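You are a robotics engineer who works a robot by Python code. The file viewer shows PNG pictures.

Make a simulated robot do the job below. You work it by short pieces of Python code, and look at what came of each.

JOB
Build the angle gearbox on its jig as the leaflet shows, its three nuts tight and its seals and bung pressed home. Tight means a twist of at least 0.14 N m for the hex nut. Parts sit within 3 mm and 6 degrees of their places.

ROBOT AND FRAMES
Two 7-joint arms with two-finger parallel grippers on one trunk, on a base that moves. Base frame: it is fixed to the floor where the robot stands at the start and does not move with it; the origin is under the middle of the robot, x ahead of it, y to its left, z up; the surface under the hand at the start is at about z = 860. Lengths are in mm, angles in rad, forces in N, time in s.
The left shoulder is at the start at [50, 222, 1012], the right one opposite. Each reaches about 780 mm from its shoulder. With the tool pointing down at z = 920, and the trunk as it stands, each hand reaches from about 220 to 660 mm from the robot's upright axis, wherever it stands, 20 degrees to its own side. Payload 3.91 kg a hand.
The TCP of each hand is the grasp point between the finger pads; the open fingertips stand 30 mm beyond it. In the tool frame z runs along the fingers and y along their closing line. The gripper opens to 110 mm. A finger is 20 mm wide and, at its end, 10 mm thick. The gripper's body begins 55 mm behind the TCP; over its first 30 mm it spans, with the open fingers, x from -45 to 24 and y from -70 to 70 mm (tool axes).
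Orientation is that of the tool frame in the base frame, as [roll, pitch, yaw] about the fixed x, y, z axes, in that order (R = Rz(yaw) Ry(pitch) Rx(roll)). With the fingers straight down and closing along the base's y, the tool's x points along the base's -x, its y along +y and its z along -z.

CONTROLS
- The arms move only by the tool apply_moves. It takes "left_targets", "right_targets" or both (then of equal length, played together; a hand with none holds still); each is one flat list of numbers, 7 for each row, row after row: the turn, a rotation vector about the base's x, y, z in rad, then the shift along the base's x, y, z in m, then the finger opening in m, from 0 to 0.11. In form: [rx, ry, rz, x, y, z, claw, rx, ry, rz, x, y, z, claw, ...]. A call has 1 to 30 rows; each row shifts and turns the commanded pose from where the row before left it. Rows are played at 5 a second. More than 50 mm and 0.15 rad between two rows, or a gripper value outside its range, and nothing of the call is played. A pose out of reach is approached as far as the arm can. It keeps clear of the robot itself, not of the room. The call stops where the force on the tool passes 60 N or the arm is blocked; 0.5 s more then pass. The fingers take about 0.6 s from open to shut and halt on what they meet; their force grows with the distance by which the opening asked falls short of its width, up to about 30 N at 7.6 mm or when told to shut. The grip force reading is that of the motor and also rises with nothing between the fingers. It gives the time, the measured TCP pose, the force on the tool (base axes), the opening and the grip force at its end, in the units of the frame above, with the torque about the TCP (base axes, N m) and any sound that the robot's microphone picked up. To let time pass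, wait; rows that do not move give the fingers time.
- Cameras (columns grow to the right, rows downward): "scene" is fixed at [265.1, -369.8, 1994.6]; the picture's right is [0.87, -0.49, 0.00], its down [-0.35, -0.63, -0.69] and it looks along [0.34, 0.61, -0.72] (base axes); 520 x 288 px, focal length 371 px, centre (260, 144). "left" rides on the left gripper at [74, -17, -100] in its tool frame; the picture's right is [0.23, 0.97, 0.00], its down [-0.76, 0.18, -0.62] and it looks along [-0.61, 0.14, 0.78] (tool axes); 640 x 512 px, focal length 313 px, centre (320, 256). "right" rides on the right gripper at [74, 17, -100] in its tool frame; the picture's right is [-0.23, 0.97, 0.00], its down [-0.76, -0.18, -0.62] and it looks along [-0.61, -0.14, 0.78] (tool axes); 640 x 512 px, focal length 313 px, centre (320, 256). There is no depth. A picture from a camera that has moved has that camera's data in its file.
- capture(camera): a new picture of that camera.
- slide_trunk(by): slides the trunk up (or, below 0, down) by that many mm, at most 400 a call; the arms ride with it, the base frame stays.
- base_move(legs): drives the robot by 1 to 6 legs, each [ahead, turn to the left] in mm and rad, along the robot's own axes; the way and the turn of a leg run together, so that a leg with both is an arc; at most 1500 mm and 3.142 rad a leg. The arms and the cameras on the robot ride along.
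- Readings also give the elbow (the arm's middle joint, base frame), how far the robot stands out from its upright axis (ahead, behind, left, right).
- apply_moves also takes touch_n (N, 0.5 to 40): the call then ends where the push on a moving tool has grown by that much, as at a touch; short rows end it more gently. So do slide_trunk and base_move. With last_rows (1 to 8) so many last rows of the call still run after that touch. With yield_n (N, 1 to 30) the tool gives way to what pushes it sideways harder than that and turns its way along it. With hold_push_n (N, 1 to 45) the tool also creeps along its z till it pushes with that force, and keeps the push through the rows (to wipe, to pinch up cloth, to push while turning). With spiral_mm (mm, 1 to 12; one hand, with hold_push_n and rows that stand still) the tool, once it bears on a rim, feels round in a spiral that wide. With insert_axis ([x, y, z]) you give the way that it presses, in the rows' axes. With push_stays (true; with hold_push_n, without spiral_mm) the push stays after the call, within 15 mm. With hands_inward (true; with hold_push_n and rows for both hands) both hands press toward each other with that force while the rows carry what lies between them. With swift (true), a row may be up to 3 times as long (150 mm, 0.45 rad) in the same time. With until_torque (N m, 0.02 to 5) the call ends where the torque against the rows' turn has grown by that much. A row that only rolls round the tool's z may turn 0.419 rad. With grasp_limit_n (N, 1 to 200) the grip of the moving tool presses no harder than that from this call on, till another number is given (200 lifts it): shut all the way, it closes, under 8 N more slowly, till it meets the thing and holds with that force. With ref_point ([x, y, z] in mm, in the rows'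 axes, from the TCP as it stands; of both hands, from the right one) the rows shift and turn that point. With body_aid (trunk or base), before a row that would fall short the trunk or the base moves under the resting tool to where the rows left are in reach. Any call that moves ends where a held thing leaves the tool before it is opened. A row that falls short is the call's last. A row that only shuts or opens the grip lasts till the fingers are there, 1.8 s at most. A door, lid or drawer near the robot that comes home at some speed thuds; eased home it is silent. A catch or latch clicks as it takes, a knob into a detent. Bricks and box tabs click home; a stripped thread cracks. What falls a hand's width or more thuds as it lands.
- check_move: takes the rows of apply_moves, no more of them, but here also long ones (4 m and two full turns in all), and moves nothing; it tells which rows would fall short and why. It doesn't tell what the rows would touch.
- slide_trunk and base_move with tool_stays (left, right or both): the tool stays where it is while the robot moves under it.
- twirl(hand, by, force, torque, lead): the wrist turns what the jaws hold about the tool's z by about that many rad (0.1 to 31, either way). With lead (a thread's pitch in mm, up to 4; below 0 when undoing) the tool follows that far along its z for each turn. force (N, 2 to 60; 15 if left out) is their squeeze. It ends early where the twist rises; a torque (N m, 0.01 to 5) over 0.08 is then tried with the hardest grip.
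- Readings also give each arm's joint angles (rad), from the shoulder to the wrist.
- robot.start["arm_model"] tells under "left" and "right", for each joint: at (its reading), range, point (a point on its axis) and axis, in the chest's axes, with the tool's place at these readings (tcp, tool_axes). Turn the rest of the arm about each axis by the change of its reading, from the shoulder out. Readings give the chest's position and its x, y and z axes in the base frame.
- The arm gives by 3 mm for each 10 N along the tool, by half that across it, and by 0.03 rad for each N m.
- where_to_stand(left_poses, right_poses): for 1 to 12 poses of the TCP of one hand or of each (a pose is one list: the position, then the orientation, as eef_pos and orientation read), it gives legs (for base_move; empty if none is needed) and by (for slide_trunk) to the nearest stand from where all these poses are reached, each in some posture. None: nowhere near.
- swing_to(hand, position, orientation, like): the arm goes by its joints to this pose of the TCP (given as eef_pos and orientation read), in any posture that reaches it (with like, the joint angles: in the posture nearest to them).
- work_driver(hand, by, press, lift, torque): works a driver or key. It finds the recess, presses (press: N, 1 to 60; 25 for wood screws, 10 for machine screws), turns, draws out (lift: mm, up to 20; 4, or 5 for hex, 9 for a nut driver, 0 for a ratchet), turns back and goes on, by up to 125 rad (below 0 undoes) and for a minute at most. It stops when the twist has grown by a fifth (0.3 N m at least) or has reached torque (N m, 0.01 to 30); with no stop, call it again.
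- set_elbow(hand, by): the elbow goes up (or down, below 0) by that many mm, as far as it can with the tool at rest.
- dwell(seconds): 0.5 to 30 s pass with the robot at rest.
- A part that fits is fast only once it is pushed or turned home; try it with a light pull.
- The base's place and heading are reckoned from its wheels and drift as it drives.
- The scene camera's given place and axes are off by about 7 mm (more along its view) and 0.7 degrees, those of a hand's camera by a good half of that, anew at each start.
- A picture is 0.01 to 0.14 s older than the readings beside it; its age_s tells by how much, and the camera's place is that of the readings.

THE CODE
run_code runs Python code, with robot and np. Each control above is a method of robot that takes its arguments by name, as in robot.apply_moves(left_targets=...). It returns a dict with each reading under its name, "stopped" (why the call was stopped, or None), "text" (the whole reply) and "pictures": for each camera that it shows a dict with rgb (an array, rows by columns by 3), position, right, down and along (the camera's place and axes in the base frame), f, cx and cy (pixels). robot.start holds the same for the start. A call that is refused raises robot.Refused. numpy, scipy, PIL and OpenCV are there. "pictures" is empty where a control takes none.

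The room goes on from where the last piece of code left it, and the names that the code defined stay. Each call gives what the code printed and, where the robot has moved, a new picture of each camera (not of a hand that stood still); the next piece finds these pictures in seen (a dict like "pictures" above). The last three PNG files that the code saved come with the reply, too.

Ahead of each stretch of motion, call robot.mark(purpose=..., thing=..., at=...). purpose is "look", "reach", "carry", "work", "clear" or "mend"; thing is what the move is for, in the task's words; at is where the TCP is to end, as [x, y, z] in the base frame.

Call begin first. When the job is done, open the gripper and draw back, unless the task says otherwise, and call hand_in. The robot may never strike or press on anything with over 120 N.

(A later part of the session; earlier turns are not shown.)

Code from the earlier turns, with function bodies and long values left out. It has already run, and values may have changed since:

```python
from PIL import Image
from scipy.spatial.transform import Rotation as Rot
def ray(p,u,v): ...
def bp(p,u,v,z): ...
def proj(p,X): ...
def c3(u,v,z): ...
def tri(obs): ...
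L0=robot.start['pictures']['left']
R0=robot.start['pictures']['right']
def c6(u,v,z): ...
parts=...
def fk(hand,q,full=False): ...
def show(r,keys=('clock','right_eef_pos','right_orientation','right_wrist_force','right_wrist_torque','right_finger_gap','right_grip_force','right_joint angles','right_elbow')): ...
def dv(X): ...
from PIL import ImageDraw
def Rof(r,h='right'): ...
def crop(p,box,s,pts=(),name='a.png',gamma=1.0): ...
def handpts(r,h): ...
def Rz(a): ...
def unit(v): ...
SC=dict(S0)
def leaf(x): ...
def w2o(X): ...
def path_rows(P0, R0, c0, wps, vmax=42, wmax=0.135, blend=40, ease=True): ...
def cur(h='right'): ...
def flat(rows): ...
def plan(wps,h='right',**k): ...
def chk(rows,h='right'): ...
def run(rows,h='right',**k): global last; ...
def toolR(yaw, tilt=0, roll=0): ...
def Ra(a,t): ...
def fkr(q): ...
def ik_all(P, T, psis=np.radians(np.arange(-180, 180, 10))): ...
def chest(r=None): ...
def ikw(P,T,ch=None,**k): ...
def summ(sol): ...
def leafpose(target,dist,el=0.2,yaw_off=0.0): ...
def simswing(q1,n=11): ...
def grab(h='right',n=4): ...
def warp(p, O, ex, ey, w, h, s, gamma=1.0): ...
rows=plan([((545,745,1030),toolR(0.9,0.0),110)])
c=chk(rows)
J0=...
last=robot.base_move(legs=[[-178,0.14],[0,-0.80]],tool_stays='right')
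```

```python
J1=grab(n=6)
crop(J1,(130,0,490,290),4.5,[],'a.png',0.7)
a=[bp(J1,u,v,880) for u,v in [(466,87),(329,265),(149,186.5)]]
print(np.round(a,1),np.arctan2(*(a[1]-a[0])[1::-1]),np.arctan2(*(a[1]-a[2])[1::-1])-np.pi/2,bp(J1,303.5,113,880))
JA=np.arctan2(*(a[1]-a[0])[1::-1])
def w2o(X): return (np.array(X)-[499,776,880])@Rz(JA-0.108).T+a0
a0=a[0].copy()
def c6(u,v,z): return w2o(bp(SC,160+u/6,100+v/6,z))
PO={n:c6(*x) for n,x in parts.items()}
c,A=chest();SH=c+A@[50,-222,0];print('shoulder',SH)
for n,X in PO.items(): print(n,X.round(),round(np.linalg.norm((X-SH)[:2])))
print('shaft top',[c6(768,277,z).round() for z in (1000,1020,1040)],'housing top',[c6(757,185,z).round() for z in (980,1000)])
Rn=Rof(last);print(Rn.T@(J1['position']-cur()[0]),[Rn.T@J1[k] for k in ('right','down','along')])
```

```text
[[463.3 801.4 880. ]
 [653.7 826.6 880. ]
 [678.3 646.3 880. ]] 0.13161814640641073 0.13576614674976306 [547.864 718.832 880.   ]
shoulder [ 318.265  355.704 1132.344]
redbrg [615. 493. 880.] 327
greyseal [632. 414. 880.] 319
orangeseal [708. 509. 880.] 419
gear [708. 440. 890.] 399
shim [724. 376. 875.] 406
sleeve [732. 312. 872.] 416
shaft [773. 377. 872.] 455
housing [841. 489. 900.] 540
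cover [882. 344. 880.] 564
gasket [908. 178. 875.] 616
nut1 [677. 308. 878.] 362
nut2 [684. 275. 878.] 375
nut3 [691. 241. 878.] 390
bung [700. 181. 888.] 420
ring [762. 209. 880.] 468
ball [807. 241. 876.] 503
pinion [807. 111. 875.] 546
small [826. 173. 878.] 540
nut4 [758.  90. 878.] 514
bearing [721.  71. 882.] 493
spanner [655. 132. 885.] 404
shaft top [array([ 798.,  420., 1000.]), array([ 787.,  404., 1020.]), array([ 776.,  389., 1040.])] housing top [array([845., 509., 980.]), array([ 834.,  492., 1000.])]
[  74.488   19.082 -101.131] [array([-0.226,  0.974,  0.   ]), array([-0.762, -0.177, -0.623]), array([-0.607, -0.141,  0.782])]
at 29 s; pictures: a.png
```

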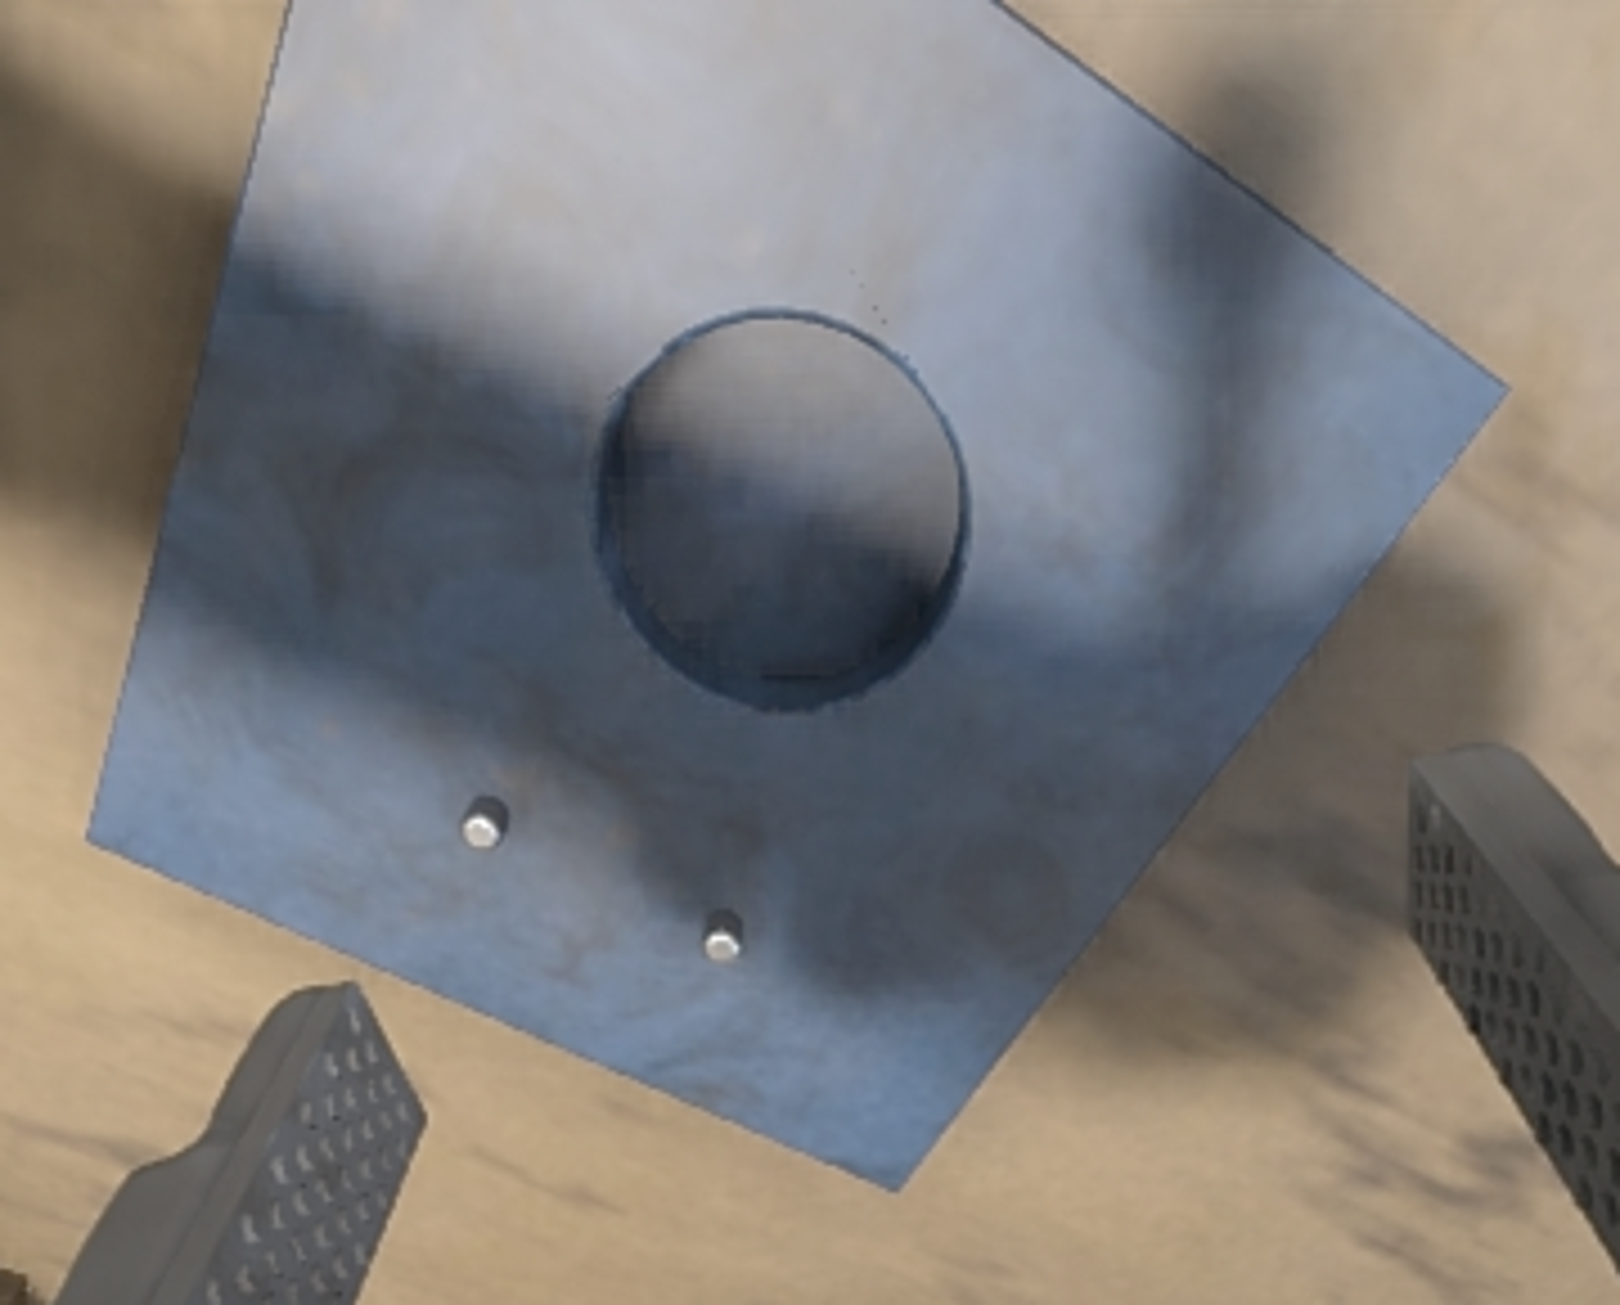

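```python
VIEWS={'J1':J1}
def go(wps,purpose=None,thing=None,h='right',check=True,quiet=False,call=None,**k):
    rows=plan(wps,h,**k)
    if check:
        c=chk(rows,h)
        if 'every row' not in c['text']: raise Exception('not in reach')
    if purpose: robot.mark(purpose=purpose,thing=thing,at=[float(x) for x in wps[-1][0]])
    run(rows,h,**(call or {}))
    if not quiet: st(h)
    return last
def st(h='right'):
    r=last;R=Rof(r,h)
    print('stop:',r['stopped'],'t',r['clock'],'P',r[h+'_eef_pos'],'z',R[:,2].round(3),'y',R[:,1].round(3),'F',r[h+'_wrist_force'],'T',r[h+'_wrist_torque'],'gap',r[h+'_finger_gap'],'gf',r[h+'_grip_force'],'\n   q',r[h+'_joint angles'],'elb',r[h+'_elbow'],'chest z',r['chest position'][2])
    for l in r['text'].split('\n'):
        if not l.startswith(('left_','right_','clock','trunk t','robot x','stands out','chest')): print('   >',l)
def look(name,n=5,h='right'):
    VIEWS[name]=grab(h,n);return VIEWS[name]
def top(p,c,w,z,s=6,name='a.png',gamma=0.8,pts=(),grid=None):
    # straightened view from above: x up, y to the left
    O=np.array([c[0]+w[0]/2,c[1]+w[1]/2,z]);im=Image.fromarray(warp(p,O,[0,-1,0],[-1,0,0],w[1],w[0],s,gamma));d=ImageDraw.Draw(im)
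    g=grid or (50 if max(w)>250 else 10)
    for x in range(int(np.ceil((O[0]-w[0])/g)*g),int(O[0])+1,g): d.line([0,(O[0]-x)*s,10,(O[0]-x)*s],fill='yellow');d.text((12,(O[0]-x)*s-5),str(x),fill='yellow')
    for y in range(int(np.ceil((O[1]-w[1])/g)*g),int(O[1])+1,g): d.line([(O[1]-y)*s,0,(O[1]-y)*s,10],fill='yellow');d.text(((O[1]-y)*s-8,12),str(y),fill='yellow')
    for q in pts:
        x=(O[1]-q[1])*s;y=(O[0]-q[0])*s;d.ellipse([x-1,y-1,x+1,y+1],fill='red')
    if name: im.save(name)
    return im
go([((590,620,1085),toolR(0.6),110),((650,450,1100),toolR(0.25),110)],'reach','cover plate')
T1=look('T1')
Image.fromarray(T1['rgb'][:370]).rotate(180).resize((1920,1110),Image.LANCZOS).save('a.png')
```

```text
9 rows: right hand would fall short: row 8, 9 (row 8: joint 1, 6 at its end (1 is at the shoulder); short by 26.0 mm and 0.052 rad; another posture of the arm reaches the last pose; with body_aid the robot looks for a place from which the rows are in reach)
Traceback (most recent call last):
  File "code27", line 29, in <module>
    go([((590,620,1085),toolR(0.6),110),((650,450,1100),toolR(0.25),110)],'reach','cover plate')
    ~~^^^^^^^^^^^^^^^^^^^^^^^^^^^^^^^^^^^^^^^^^^^^^^^^^^^^^^^^^^^^^^^^^^^^^^^^^^^^^^^^^^^^^^^^^^
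  File "code27", line 7, in go
    if 'every row' not in c['text']: raise Exception('not in reach')
                                     ^^^^^^^^^^^^^^^^^^^^^^^^^^^^^^^
Exception: not in reach
at 29 s; pictures: scene
```

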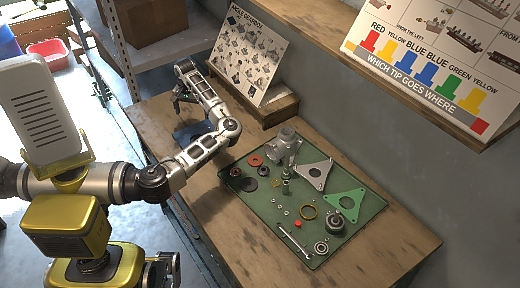

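```python
c,A=chest()
def rng(sol):
    d=summ(sol);return {k:(min(v),max(v),len(v)) for k,v in d.items() if k[1]==0}
for zc in (1190,1235):
    ch=(np.array([c[0],c[1],zc]),A);print('trunk',zc)
    for n,P,yaw in [('jig',(548,719,905),.9),('jigtop',(548,719,1090),.9),('jighigh',(548,719,1200),.9),('over',(650,450,1100),.25),('over2',(780,290,1100),-.1),('grey',(632,414,895),.2),('nut',(684,275,895),-.2),('brg',(721,71,895),-.6),('cover',(860,340,900),0),('hous',(841,489,1000),.2),('pin',(807,111,960),-.4),('shaft',(773,377,1050),0)]:
        print('  ',n,{k:[x for x in v if x>=0] for k,v in summ(ikw(P,toolR(yaw),ch)).items() if k[1]==0})
```

```text
trunk 1190
   jig {(0, 0): [40, 50, 60, 70, 80, 90, 100, 110, 120, 130]}
   jigtop {(0, 0): [70, 80, 90, 100, 110, 120, 130], (1, 0): [110, 120, 130]}
   jighigh {(0, 0): [80, 90, 100, 110, 120, 130], (1, 0): [90, 100, 110, 120]}
   over {(0, 0): [], (1, 0): [80, 90, 100, 110, 120, 130, 140]}
   over2 {(0, 0): [], (1, 0): [70, 80, 90, 100, 110, 120, 130, 140, 150, 160]}
   grey {(0, 0): [50, 60, 70, 80, 90, 150, 160, 170], (1, 0): [50, 60, 70, 80, 90, 100, 110, 120, 130, 140, 150, 160, 170]}
   nut {(0, 0): [50, 60, 70, 80], (1, 0): [50, 60, 70, 80, 90, 100, 110, 120, 130, 140, 150, 160, 170]}
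   brg {(0, 0): [0, 10, 20, 30, 40, 50, 60, 70], (1, 0): [10, 20, 30, 40, 50, 60, 70, 80, 90, 100, 110, 120, 130, 140, 150, 160]}
   cover {(0, 0): [0, 10, 20, 30, 40, 50, 60, 70, 80, 90, 100, 110, 120], (1, 0): [130, 140, 150, 160]}
   hous {(0, 0): [30, 40, 50, 60, 70, 80, 90, 100, 110], (1, 0): [110, 120, 130, 140, 150, 160]}
   pin {(0, 0): [0, 10, 20, 30, 40, 50, 60, 70], (1, 0): [20, 30, 40, 50, 60, 70, 80, 90, 100, 110, 120, 130, 140, 150, 160]}
   shaft {(0, 0): [60, 70, 160], (1, 0): [60, 70, 80, 90, 100, 110, 120, 130, 140, 150, 160]}
trunk 1235
   jig {(0, 0): [20, 30, 40, 50, 60, 70, 80, 90, 100, 110, 120, 130]}
   jigtop {(0, 0): [70, 80, 90, 100, 110, 120, 130], (1, 0): [110, 120, 130]}
   jighigh {(0, 0): [80, 90, 100, 110, 120, 130], (1, 0): [100, 110, 120, 130]}
   over {(0, 0): [70], (1, 0): [70, 80, 90, 100, 110, 120, 130, 140, 150]}
   over2 {(0, 0): [60, 70], (1, 0): [60, 70, 80, 90, 100, 110, 120, 130, 140, 150, 160]}
   grey {(0, 0): [40, 50, 60, 70, 80, 90, 140], (1, 0): [90, 100, 110, 120, 130, 140, 150, 160, 170]}
   nut {(0, 0): [30, 40, 50, 60, 70, 80, 170], (1, 0): [50, 60, 70, 80, 90, 100, 110, 120, 130, 140, 150, 160, 170]}
   brg {(0, 0): [0, 10, 20, 30, 40, 50, 60, 70, 80], (1, 0): [10, 20, 30, 40, 50, 60, 70, 80, 90, 100, 110, 120, 130, 140, 150, 160]}
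   cover {(0, 0): [0, 10, 20, 30, 40, 50, 60, 70, 80, 90, 100, 110, 120, 130, 140]}
   hous {(0, 0): [0, 10, 20, 30, 40, 50, 60, 70, 80, 90, 100, 110, 120], (1, 0): [130, 140, 150, 160]}
   pin {(0, 0): [0, 10, 20, 30, 40, 50, 60, 70, 80], (1, 0): [20, 30, 40, 50, 60, 70, 80, 90, 100, 110, 120, 130, 140, 150, 160]}
   shaft {(0, 0): [60, 70, 80, 160], (1, 0): [60, 70, 80, 90, 100, 110, 120, 130, 140, 150, 160]}
at 29 s; pictures: none, as the robot has not moved
```

```python
robot.mark(purpose='reach',thing='cover plate',at=[553,736,1125])
last=robot.slide_trunk(by=95);st()
for wp in ([((650,450,1090),toolR(0.25),110)],[((650,450,1090),toolR(0.25),110),((780,290,1090),toolR(-0.1),110)],[((650,450,1090),toolR(0.25),110),((780,290,1090),toolR(-0.1),110),((860,300,1000),toolR(-0.1),110)],[((650,450,1090),toolR(0.25),110),((720,71,1000),toolR(-0.6),110)]):
    chk(plan(wp))
```

```text
stop: None t 30.3 P [551.8, 736.6, 1123.6] z [ 0.001 -0.001 -1.   ] y [-0.769  0.639 -0.002] F [-0.9, -0.1, -0.3] T [-0.03, 0.01, 0.0] gap 109.9 gf 0.1 
   q [1.51, 0.744, -1.18, 1.499, 1.496, -1.918, 0.925] elb [594.6, 467.2, 1217.2] chest z 1224.8
9 rows: every row is in reach
14 rows: every row is in reach
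17 rows: every row is in reach
18 rows: every row is in reach
at 30 s; pictures: scene, right, left
```

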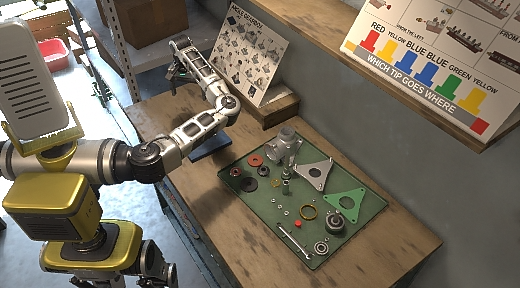

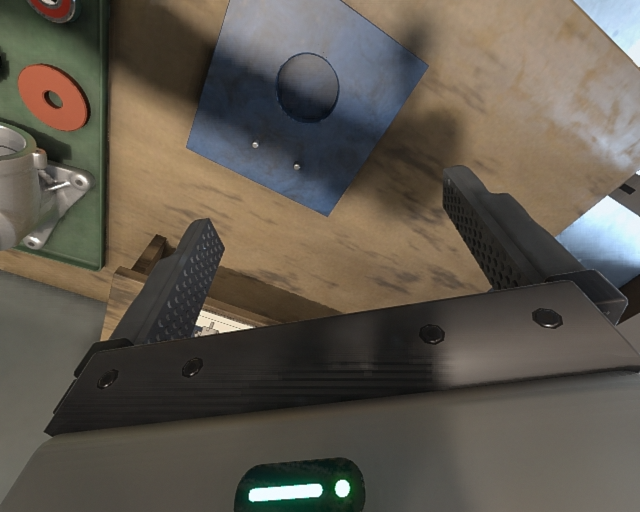

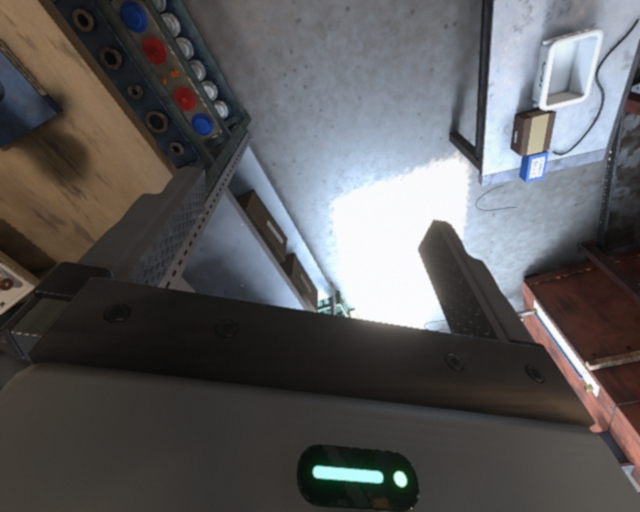

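```python
J2=look('J2')
go([((650,440,1090),toolR(0.25),110)],'reach','cover plate')
T1=look('T1')
Image.fromarray(T1['rgb'][:370]).rotate(180).resize((1920,1110),Image.LANCZOS).save('a.png')
```

```text
9 rows: every row is in reach
stop: None t 32.4 P [649.9, 440.3, 1092.8] z [-0.002 -0.001 -1.   ] y [-0.248  0.969 -0.001] F [-0.3, -0.1, 0.2] T [-0.02, -0.01, 0.0] gap 109.9 gf 0.0 
   q [1.417, 1.805, -1.251, 2.014, 1.677, -1.709, 1.04] elb [551.1, 171.0, 1243.3] chest z 1226.0
   > right joints allow a turn about the tool's z of: [1.92, -4.014]
at 32 s; pictures: scene, right, a.png
```

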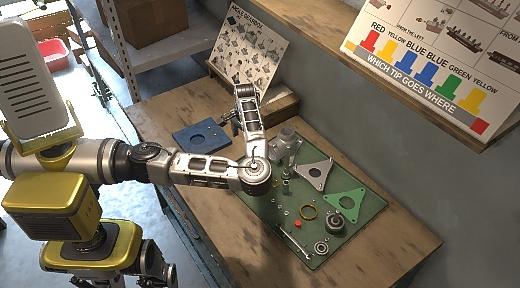

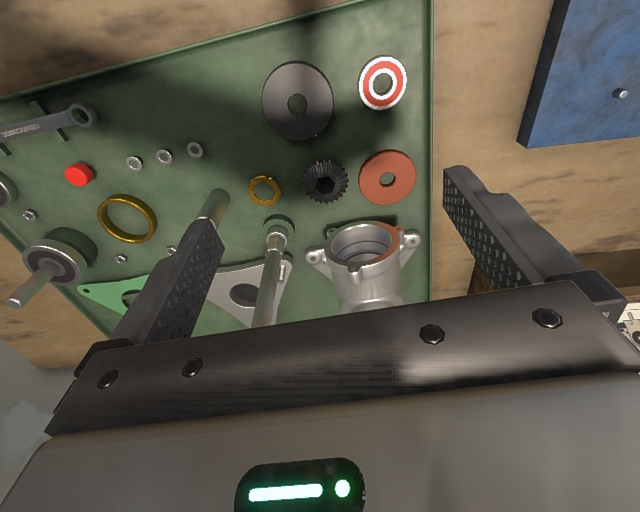

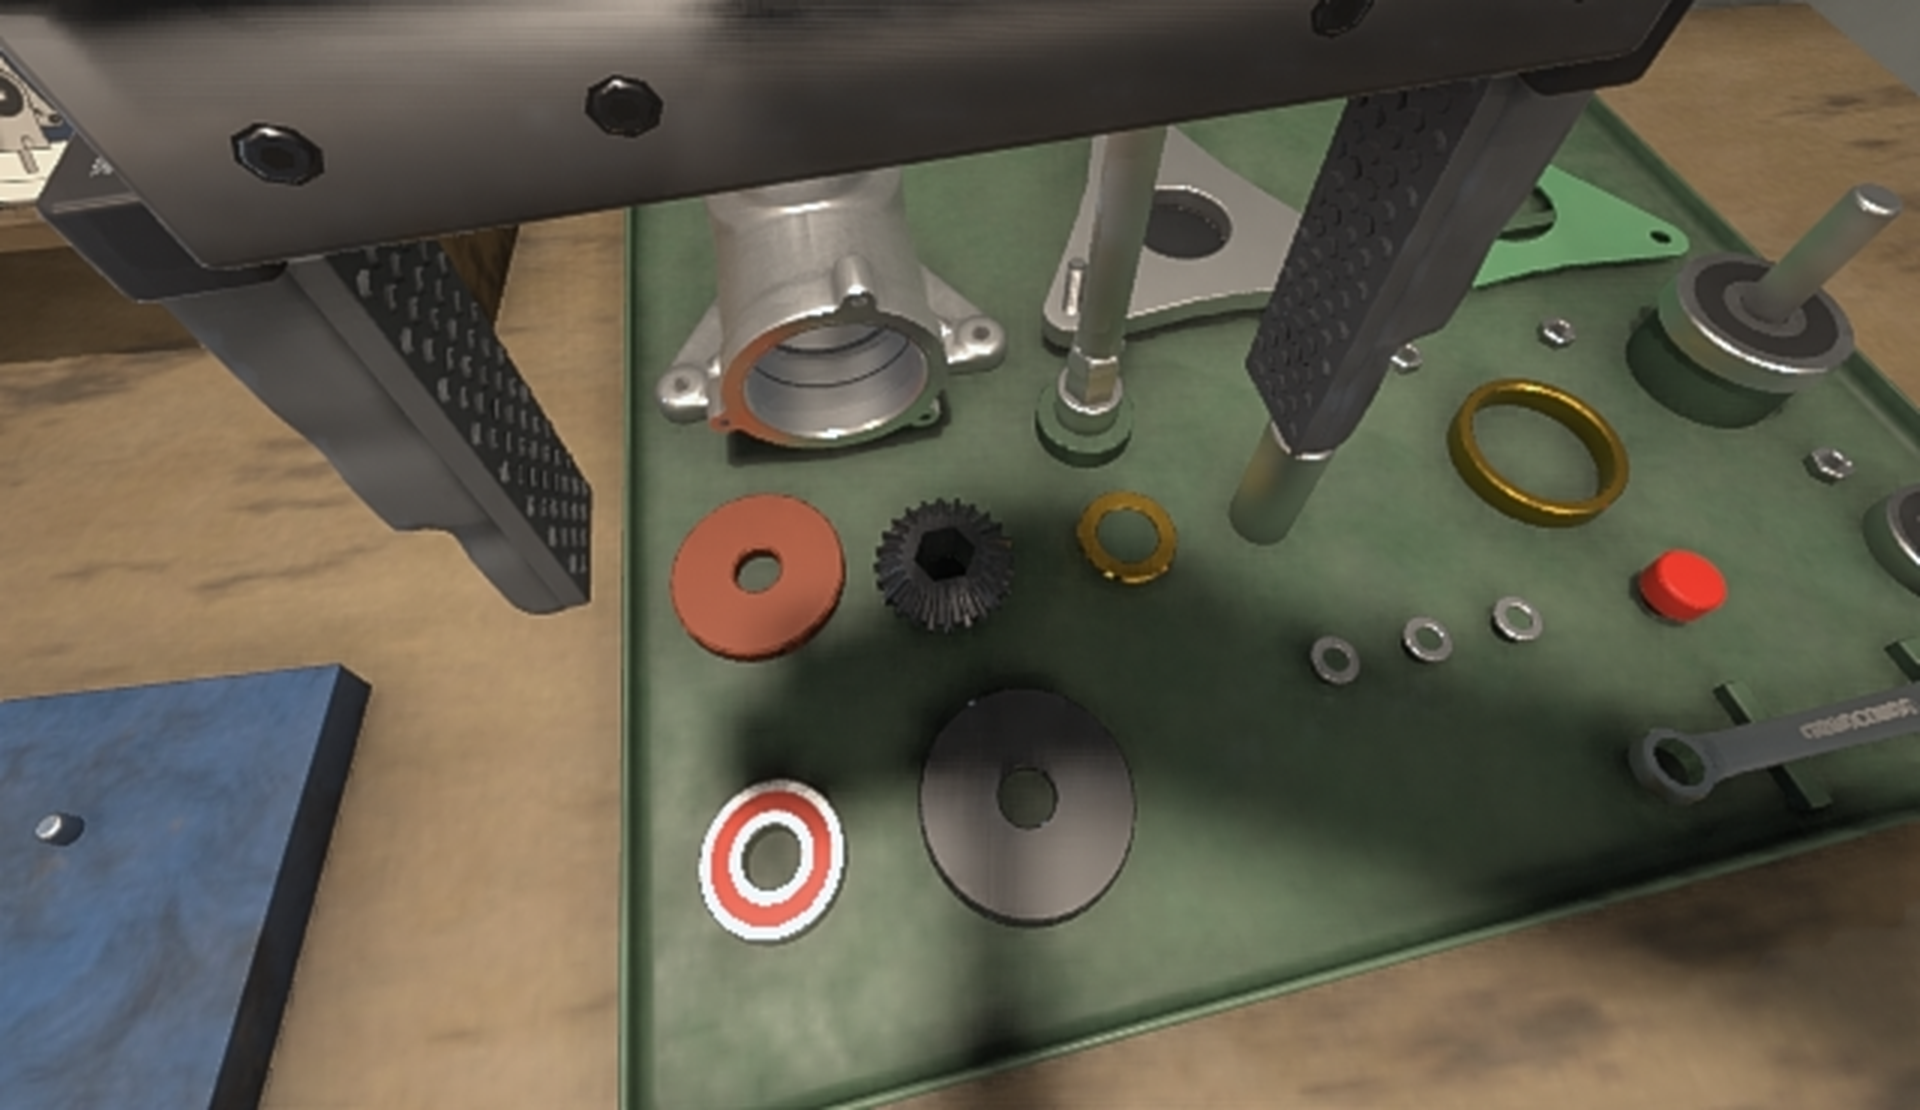

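```python
go([((740,310,1090),toolR(0.05),110),((840,270,1075),toolR(-0.1),110)],'reach','cover plate')
T2=look('T2')
Image.fromarray(T2['rgb'][:370]).rotate(180).resize((1920,1110),Image.LANCZOS).save('a.png')
top(T2,(870,310),(280,480),880,4,'b.png')
```

```text
8 rows: every row is in reach
stop: None t 34.5 P [840.1, 270.4, 1073.6] z [ 0.003  0.    -1.   ] y [0.1   0.995 0.001] F [0.7, 0.0, -0.7] T [-0.02, -0.01, 0.01] gap 109.9 gf 0.1 
   q [1.421, 1.737, -1.337, 1.028, 1.548, -1.653, 0.463] elb [565.3, 186.6, 1240.1] chest z 1230.3
   > right joints allow a turn about the tool's z of: [2.443, -3.316]
at 34 s; pictures: scene, right, a.png, b.png
```

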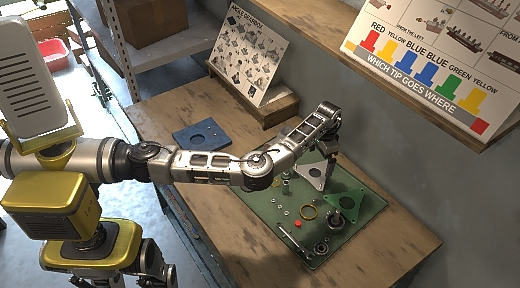

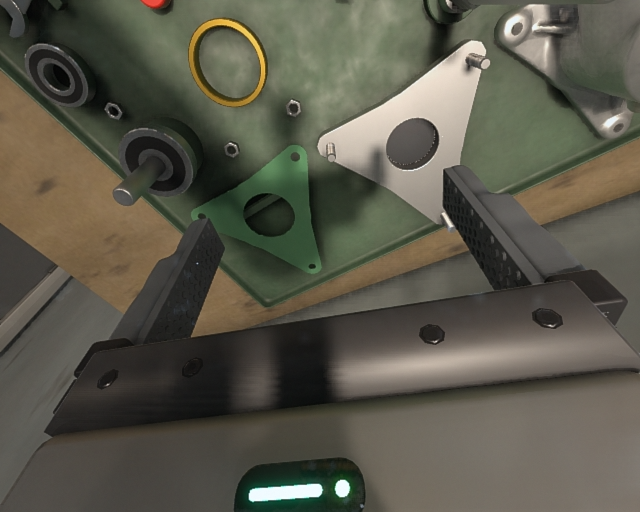

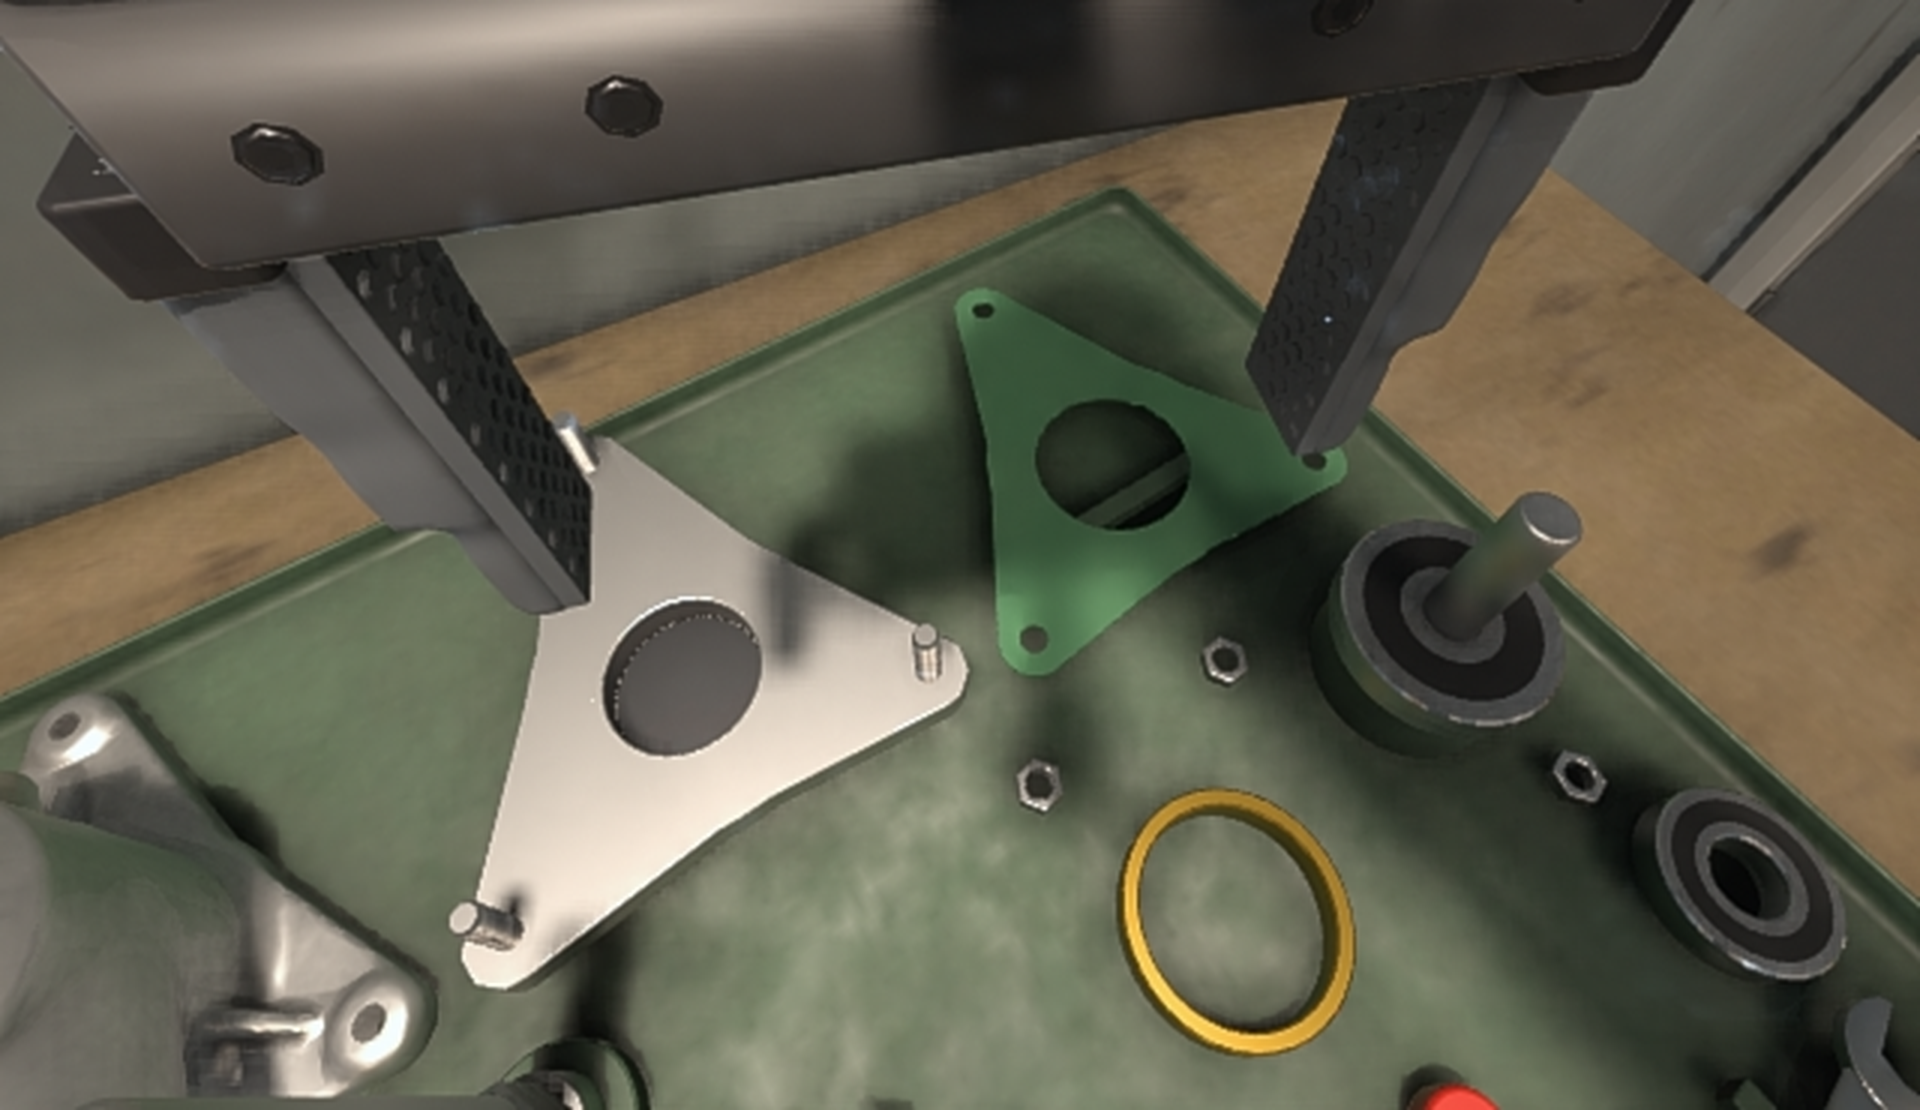

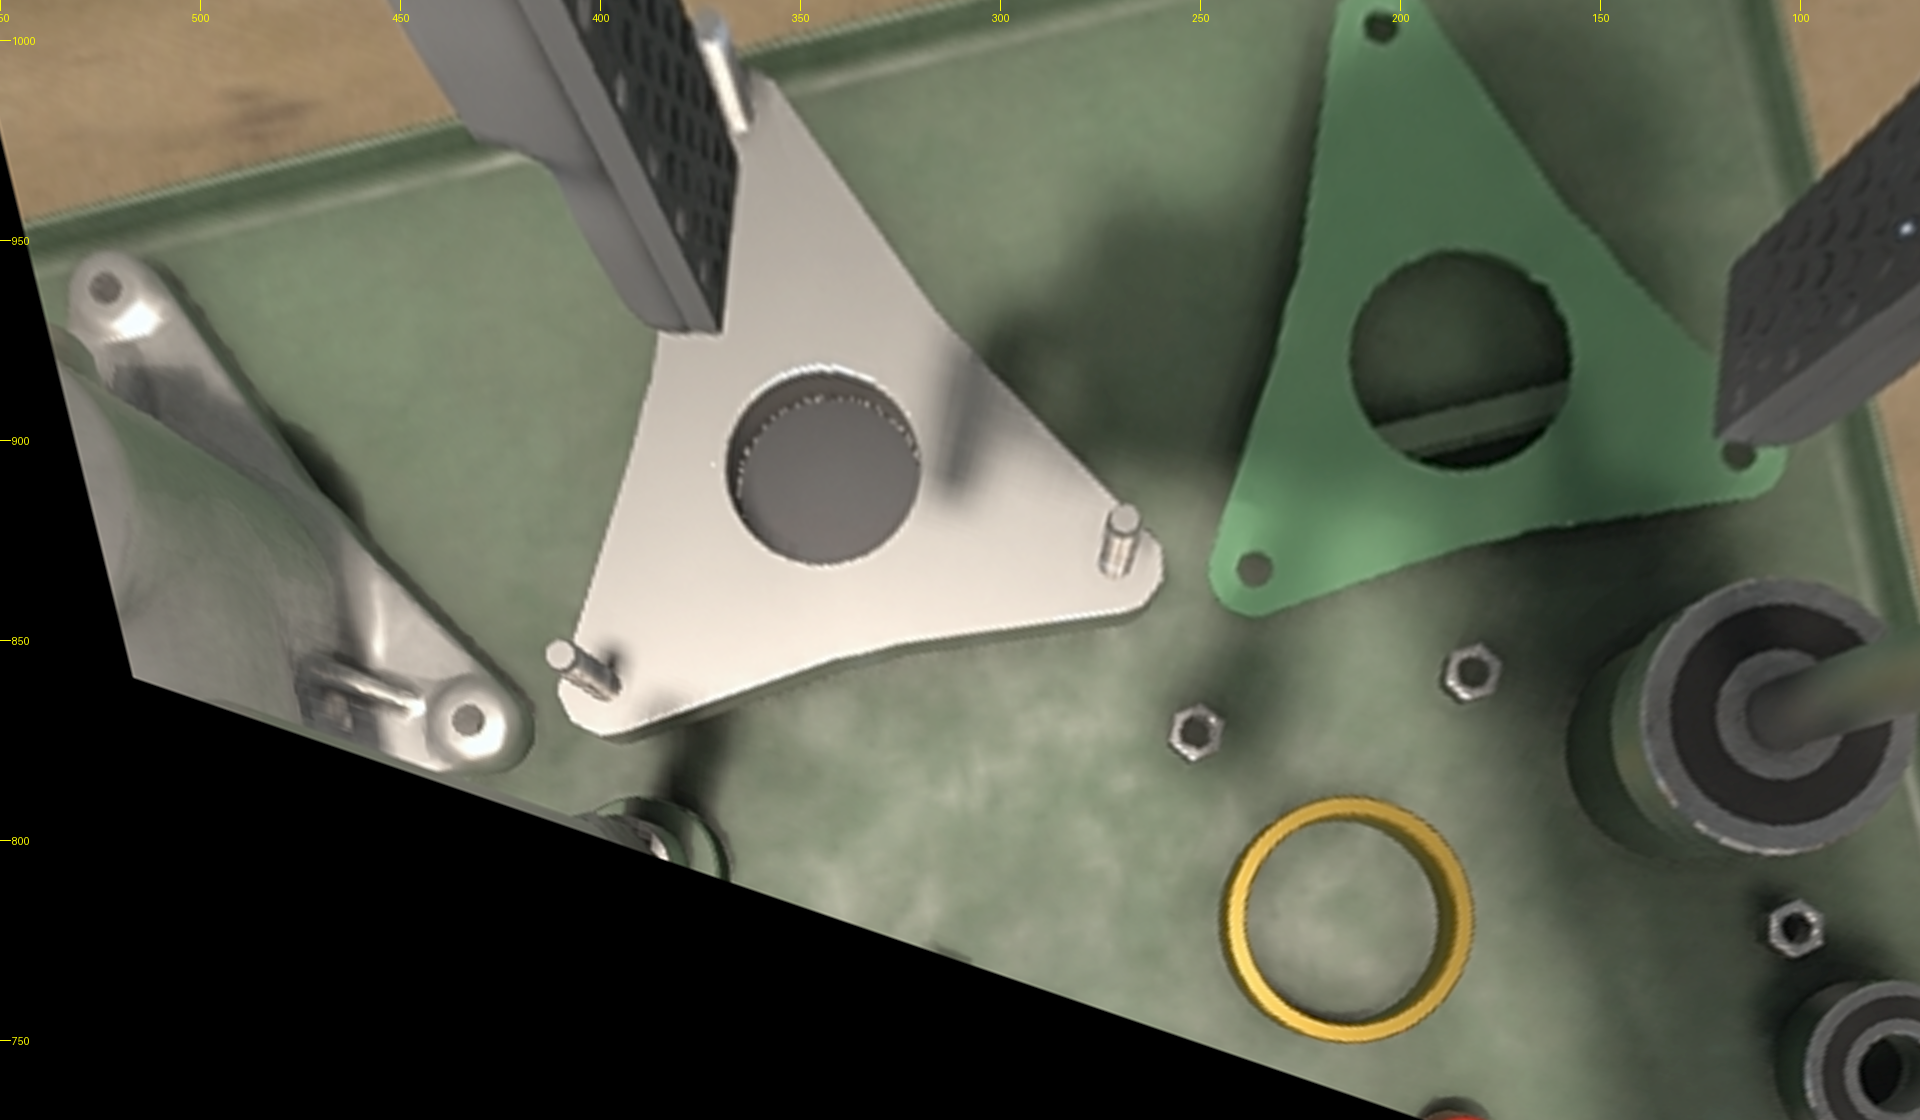

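```python
from scipy.ndimage import map_coordinates, gaussian_filter
M0=np.mean([np.c_[v['R'].T@v['right'],v['R'].T@v['down'],v['R'].T@v['along']] for v in VIEWS.values()],0)
u_,_,vt=np.linalg.svd(M0);M0=u_@vt
C0=np.mean([v['R'].T@(v['position']-v['P']) for v in VIEWS.values()],0);print(M0,C0)
for n,v in VIEWS.items(): print(n,v['R'].T@(v['position']-v['P']),Rot.from_matrix(M0.T@v['R'].T@np.c_[v['right'],v['down'],v['along']]).as_rotvec())
def tile(items,name='a.png',s=10,half=16,gamma=0.8,cols=6):
    W=2*half*s;rows=(len(items)+cols-1)//cols;out=Image.new('RGB',(W*min(cols,len(items)),W*rows))
    for i,(vn,u,v,*rest) in enumerate(items):
        p=VIEWS[vn];box=(int(u)-half,int(v)-half,int(u)+half,int(v)+half)
        a=(255*(p['rgb']/255.)**gamma).astype(np.uint8)
        im=Image.fromarray(a).crop(box).resize((W,W),Image.BICUBIC);d=ImageDraw.Draw(im)
        x=(u-box[0])*s;y=(v-box[1])*s;d.line([x-5,y,x+5,y],fill='red');d.line([x,y-5,x,y+5],fill='red')
        for q in (rest[0] if rest else []):
            x=(q[0]-box[0])*s;y=(q[1]-box[1])*s;d.ellipse([x-1,y-1,x+1,y+1],fill='cyan')
        d.text((3,3),f'{vn} {u:.1f},{v:.1f}',fill='yellow');out.paste(im,((i%cols)*W,(i//cols)*W))
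    out.save(name)
tile([('J1',209,218.5),('J1',224.5,248),('J1',443,169.5),('J1',443,208),('J1',466,87),('J1',329,265),('J1',149,186.5),('J1',237.3,184.3),('J1',290.3,209.6),
('J2',429,66),('J2',328,217),('J2',187,147),('J2',255,145.5),('J2',297,168),('T1',526.5,148.5),('T1',622,93.5),('T1',516.5,141.5),('J1',19.5,227)])
```

```text
[[-0.226 -0.762 -0.607]
 [ 0.974 -0.177 -0.141]
 [-0.    -0.623  0.782]] [  74.26    17.816 -100.533]
J1 [  74.488   19.082 -101.131] [-0. -0. -0.]
J2 [  73.735   17.238 -100.728] [ 0.001 -0.001 -0.   ]
T1 [ 74.414  17.699 -99.962] [ 0.     0.002 -0.001]
T2 [  74.403   17.244 -100.313] [-0.    -0.     0.002]
at 34 s; pictures: a.png
```

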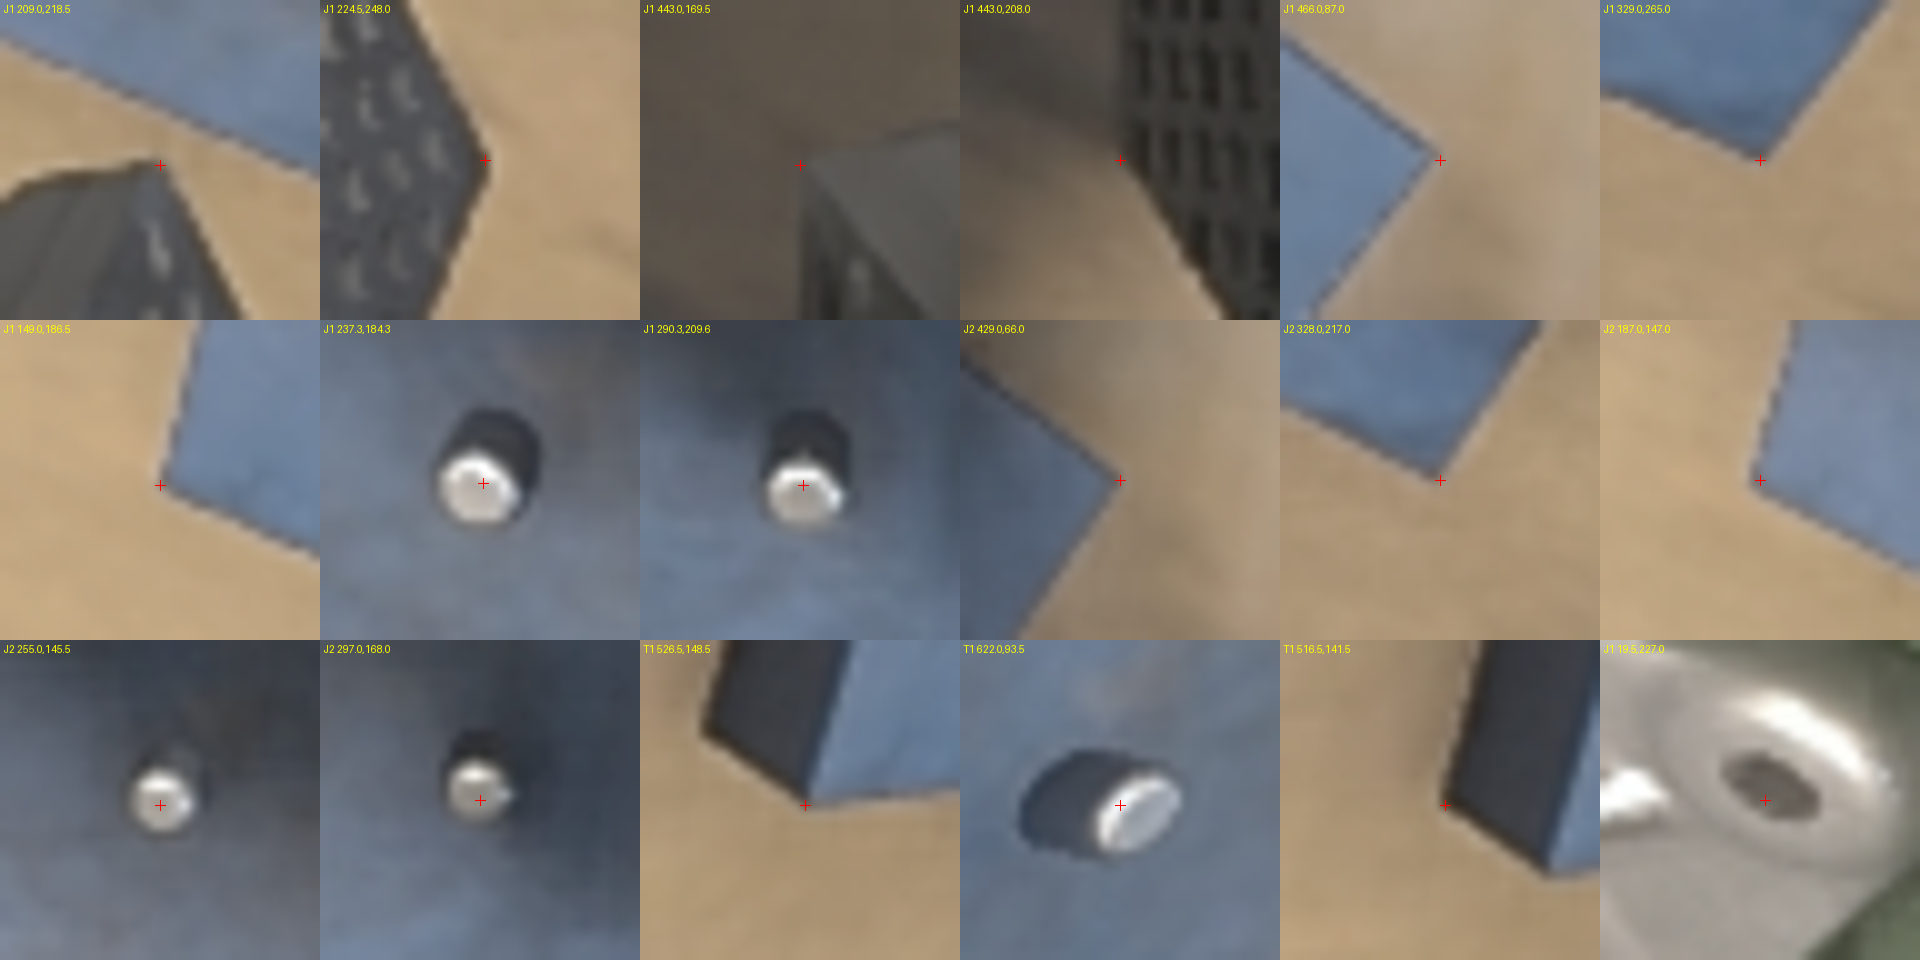

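```python
for i in range(2):
    c=robot.capture(camera='right');p=c['pictures']['right'];print(c.keys(),c['text'][:600]);print(p['position'],p['right'],p['down'],p['along'])
print(last['right_eef_pos'],last['right_orientation'],seen['right']['position'],seen['right']['along'])
tile([('J2',53,98.5),('T1',387.3,179.5),('J2',80,183),('T1',412.7,241.5),('J2',35.5,241),('T2',618.5,128),('T1',313,259),('T2',517.3,29.3),('T1',171.3,251.5),('T2',293.5,108),('T1',120.8,259.5),('T2',232,149.8),('T1',29.3,215.3),('T2',113.5,111.2),('T1',14,302.5),('T2',122.5,197),('T1',86.2,291.3),('T2',202,216.5),('T1',281,282),('T2',484.5,63.3),('T2',331.3,157.5),('T2',295.3,156.8),('T2',312.2,266.7),('T2',450,231)])
```

```text
dict_keys(['stopped', 'text', 'taken', 'pictures']) taken
[ 767.5  295.  1173.7] [0.324 0.946 0.002] [ 0.737 -0.254  0.626] [ 0.593 -0.201 -0.78 ]
dict_keys(['stopped', 'text', 'taken', 'pictures']) taken
[ 767.5  295.  1173.7] [0.324 0.946 0.002] [ 0.737 -0.254  0.626] [ 0.593 -0.201 -0.78 ]
[840.1, 270.4, 1073.6] [3.141, 0.003, 3.041] [ 767.5  295.  1173.7] [ 0.593 -0.201 -0.78 ]
at 34 s; pictures: a.png
```

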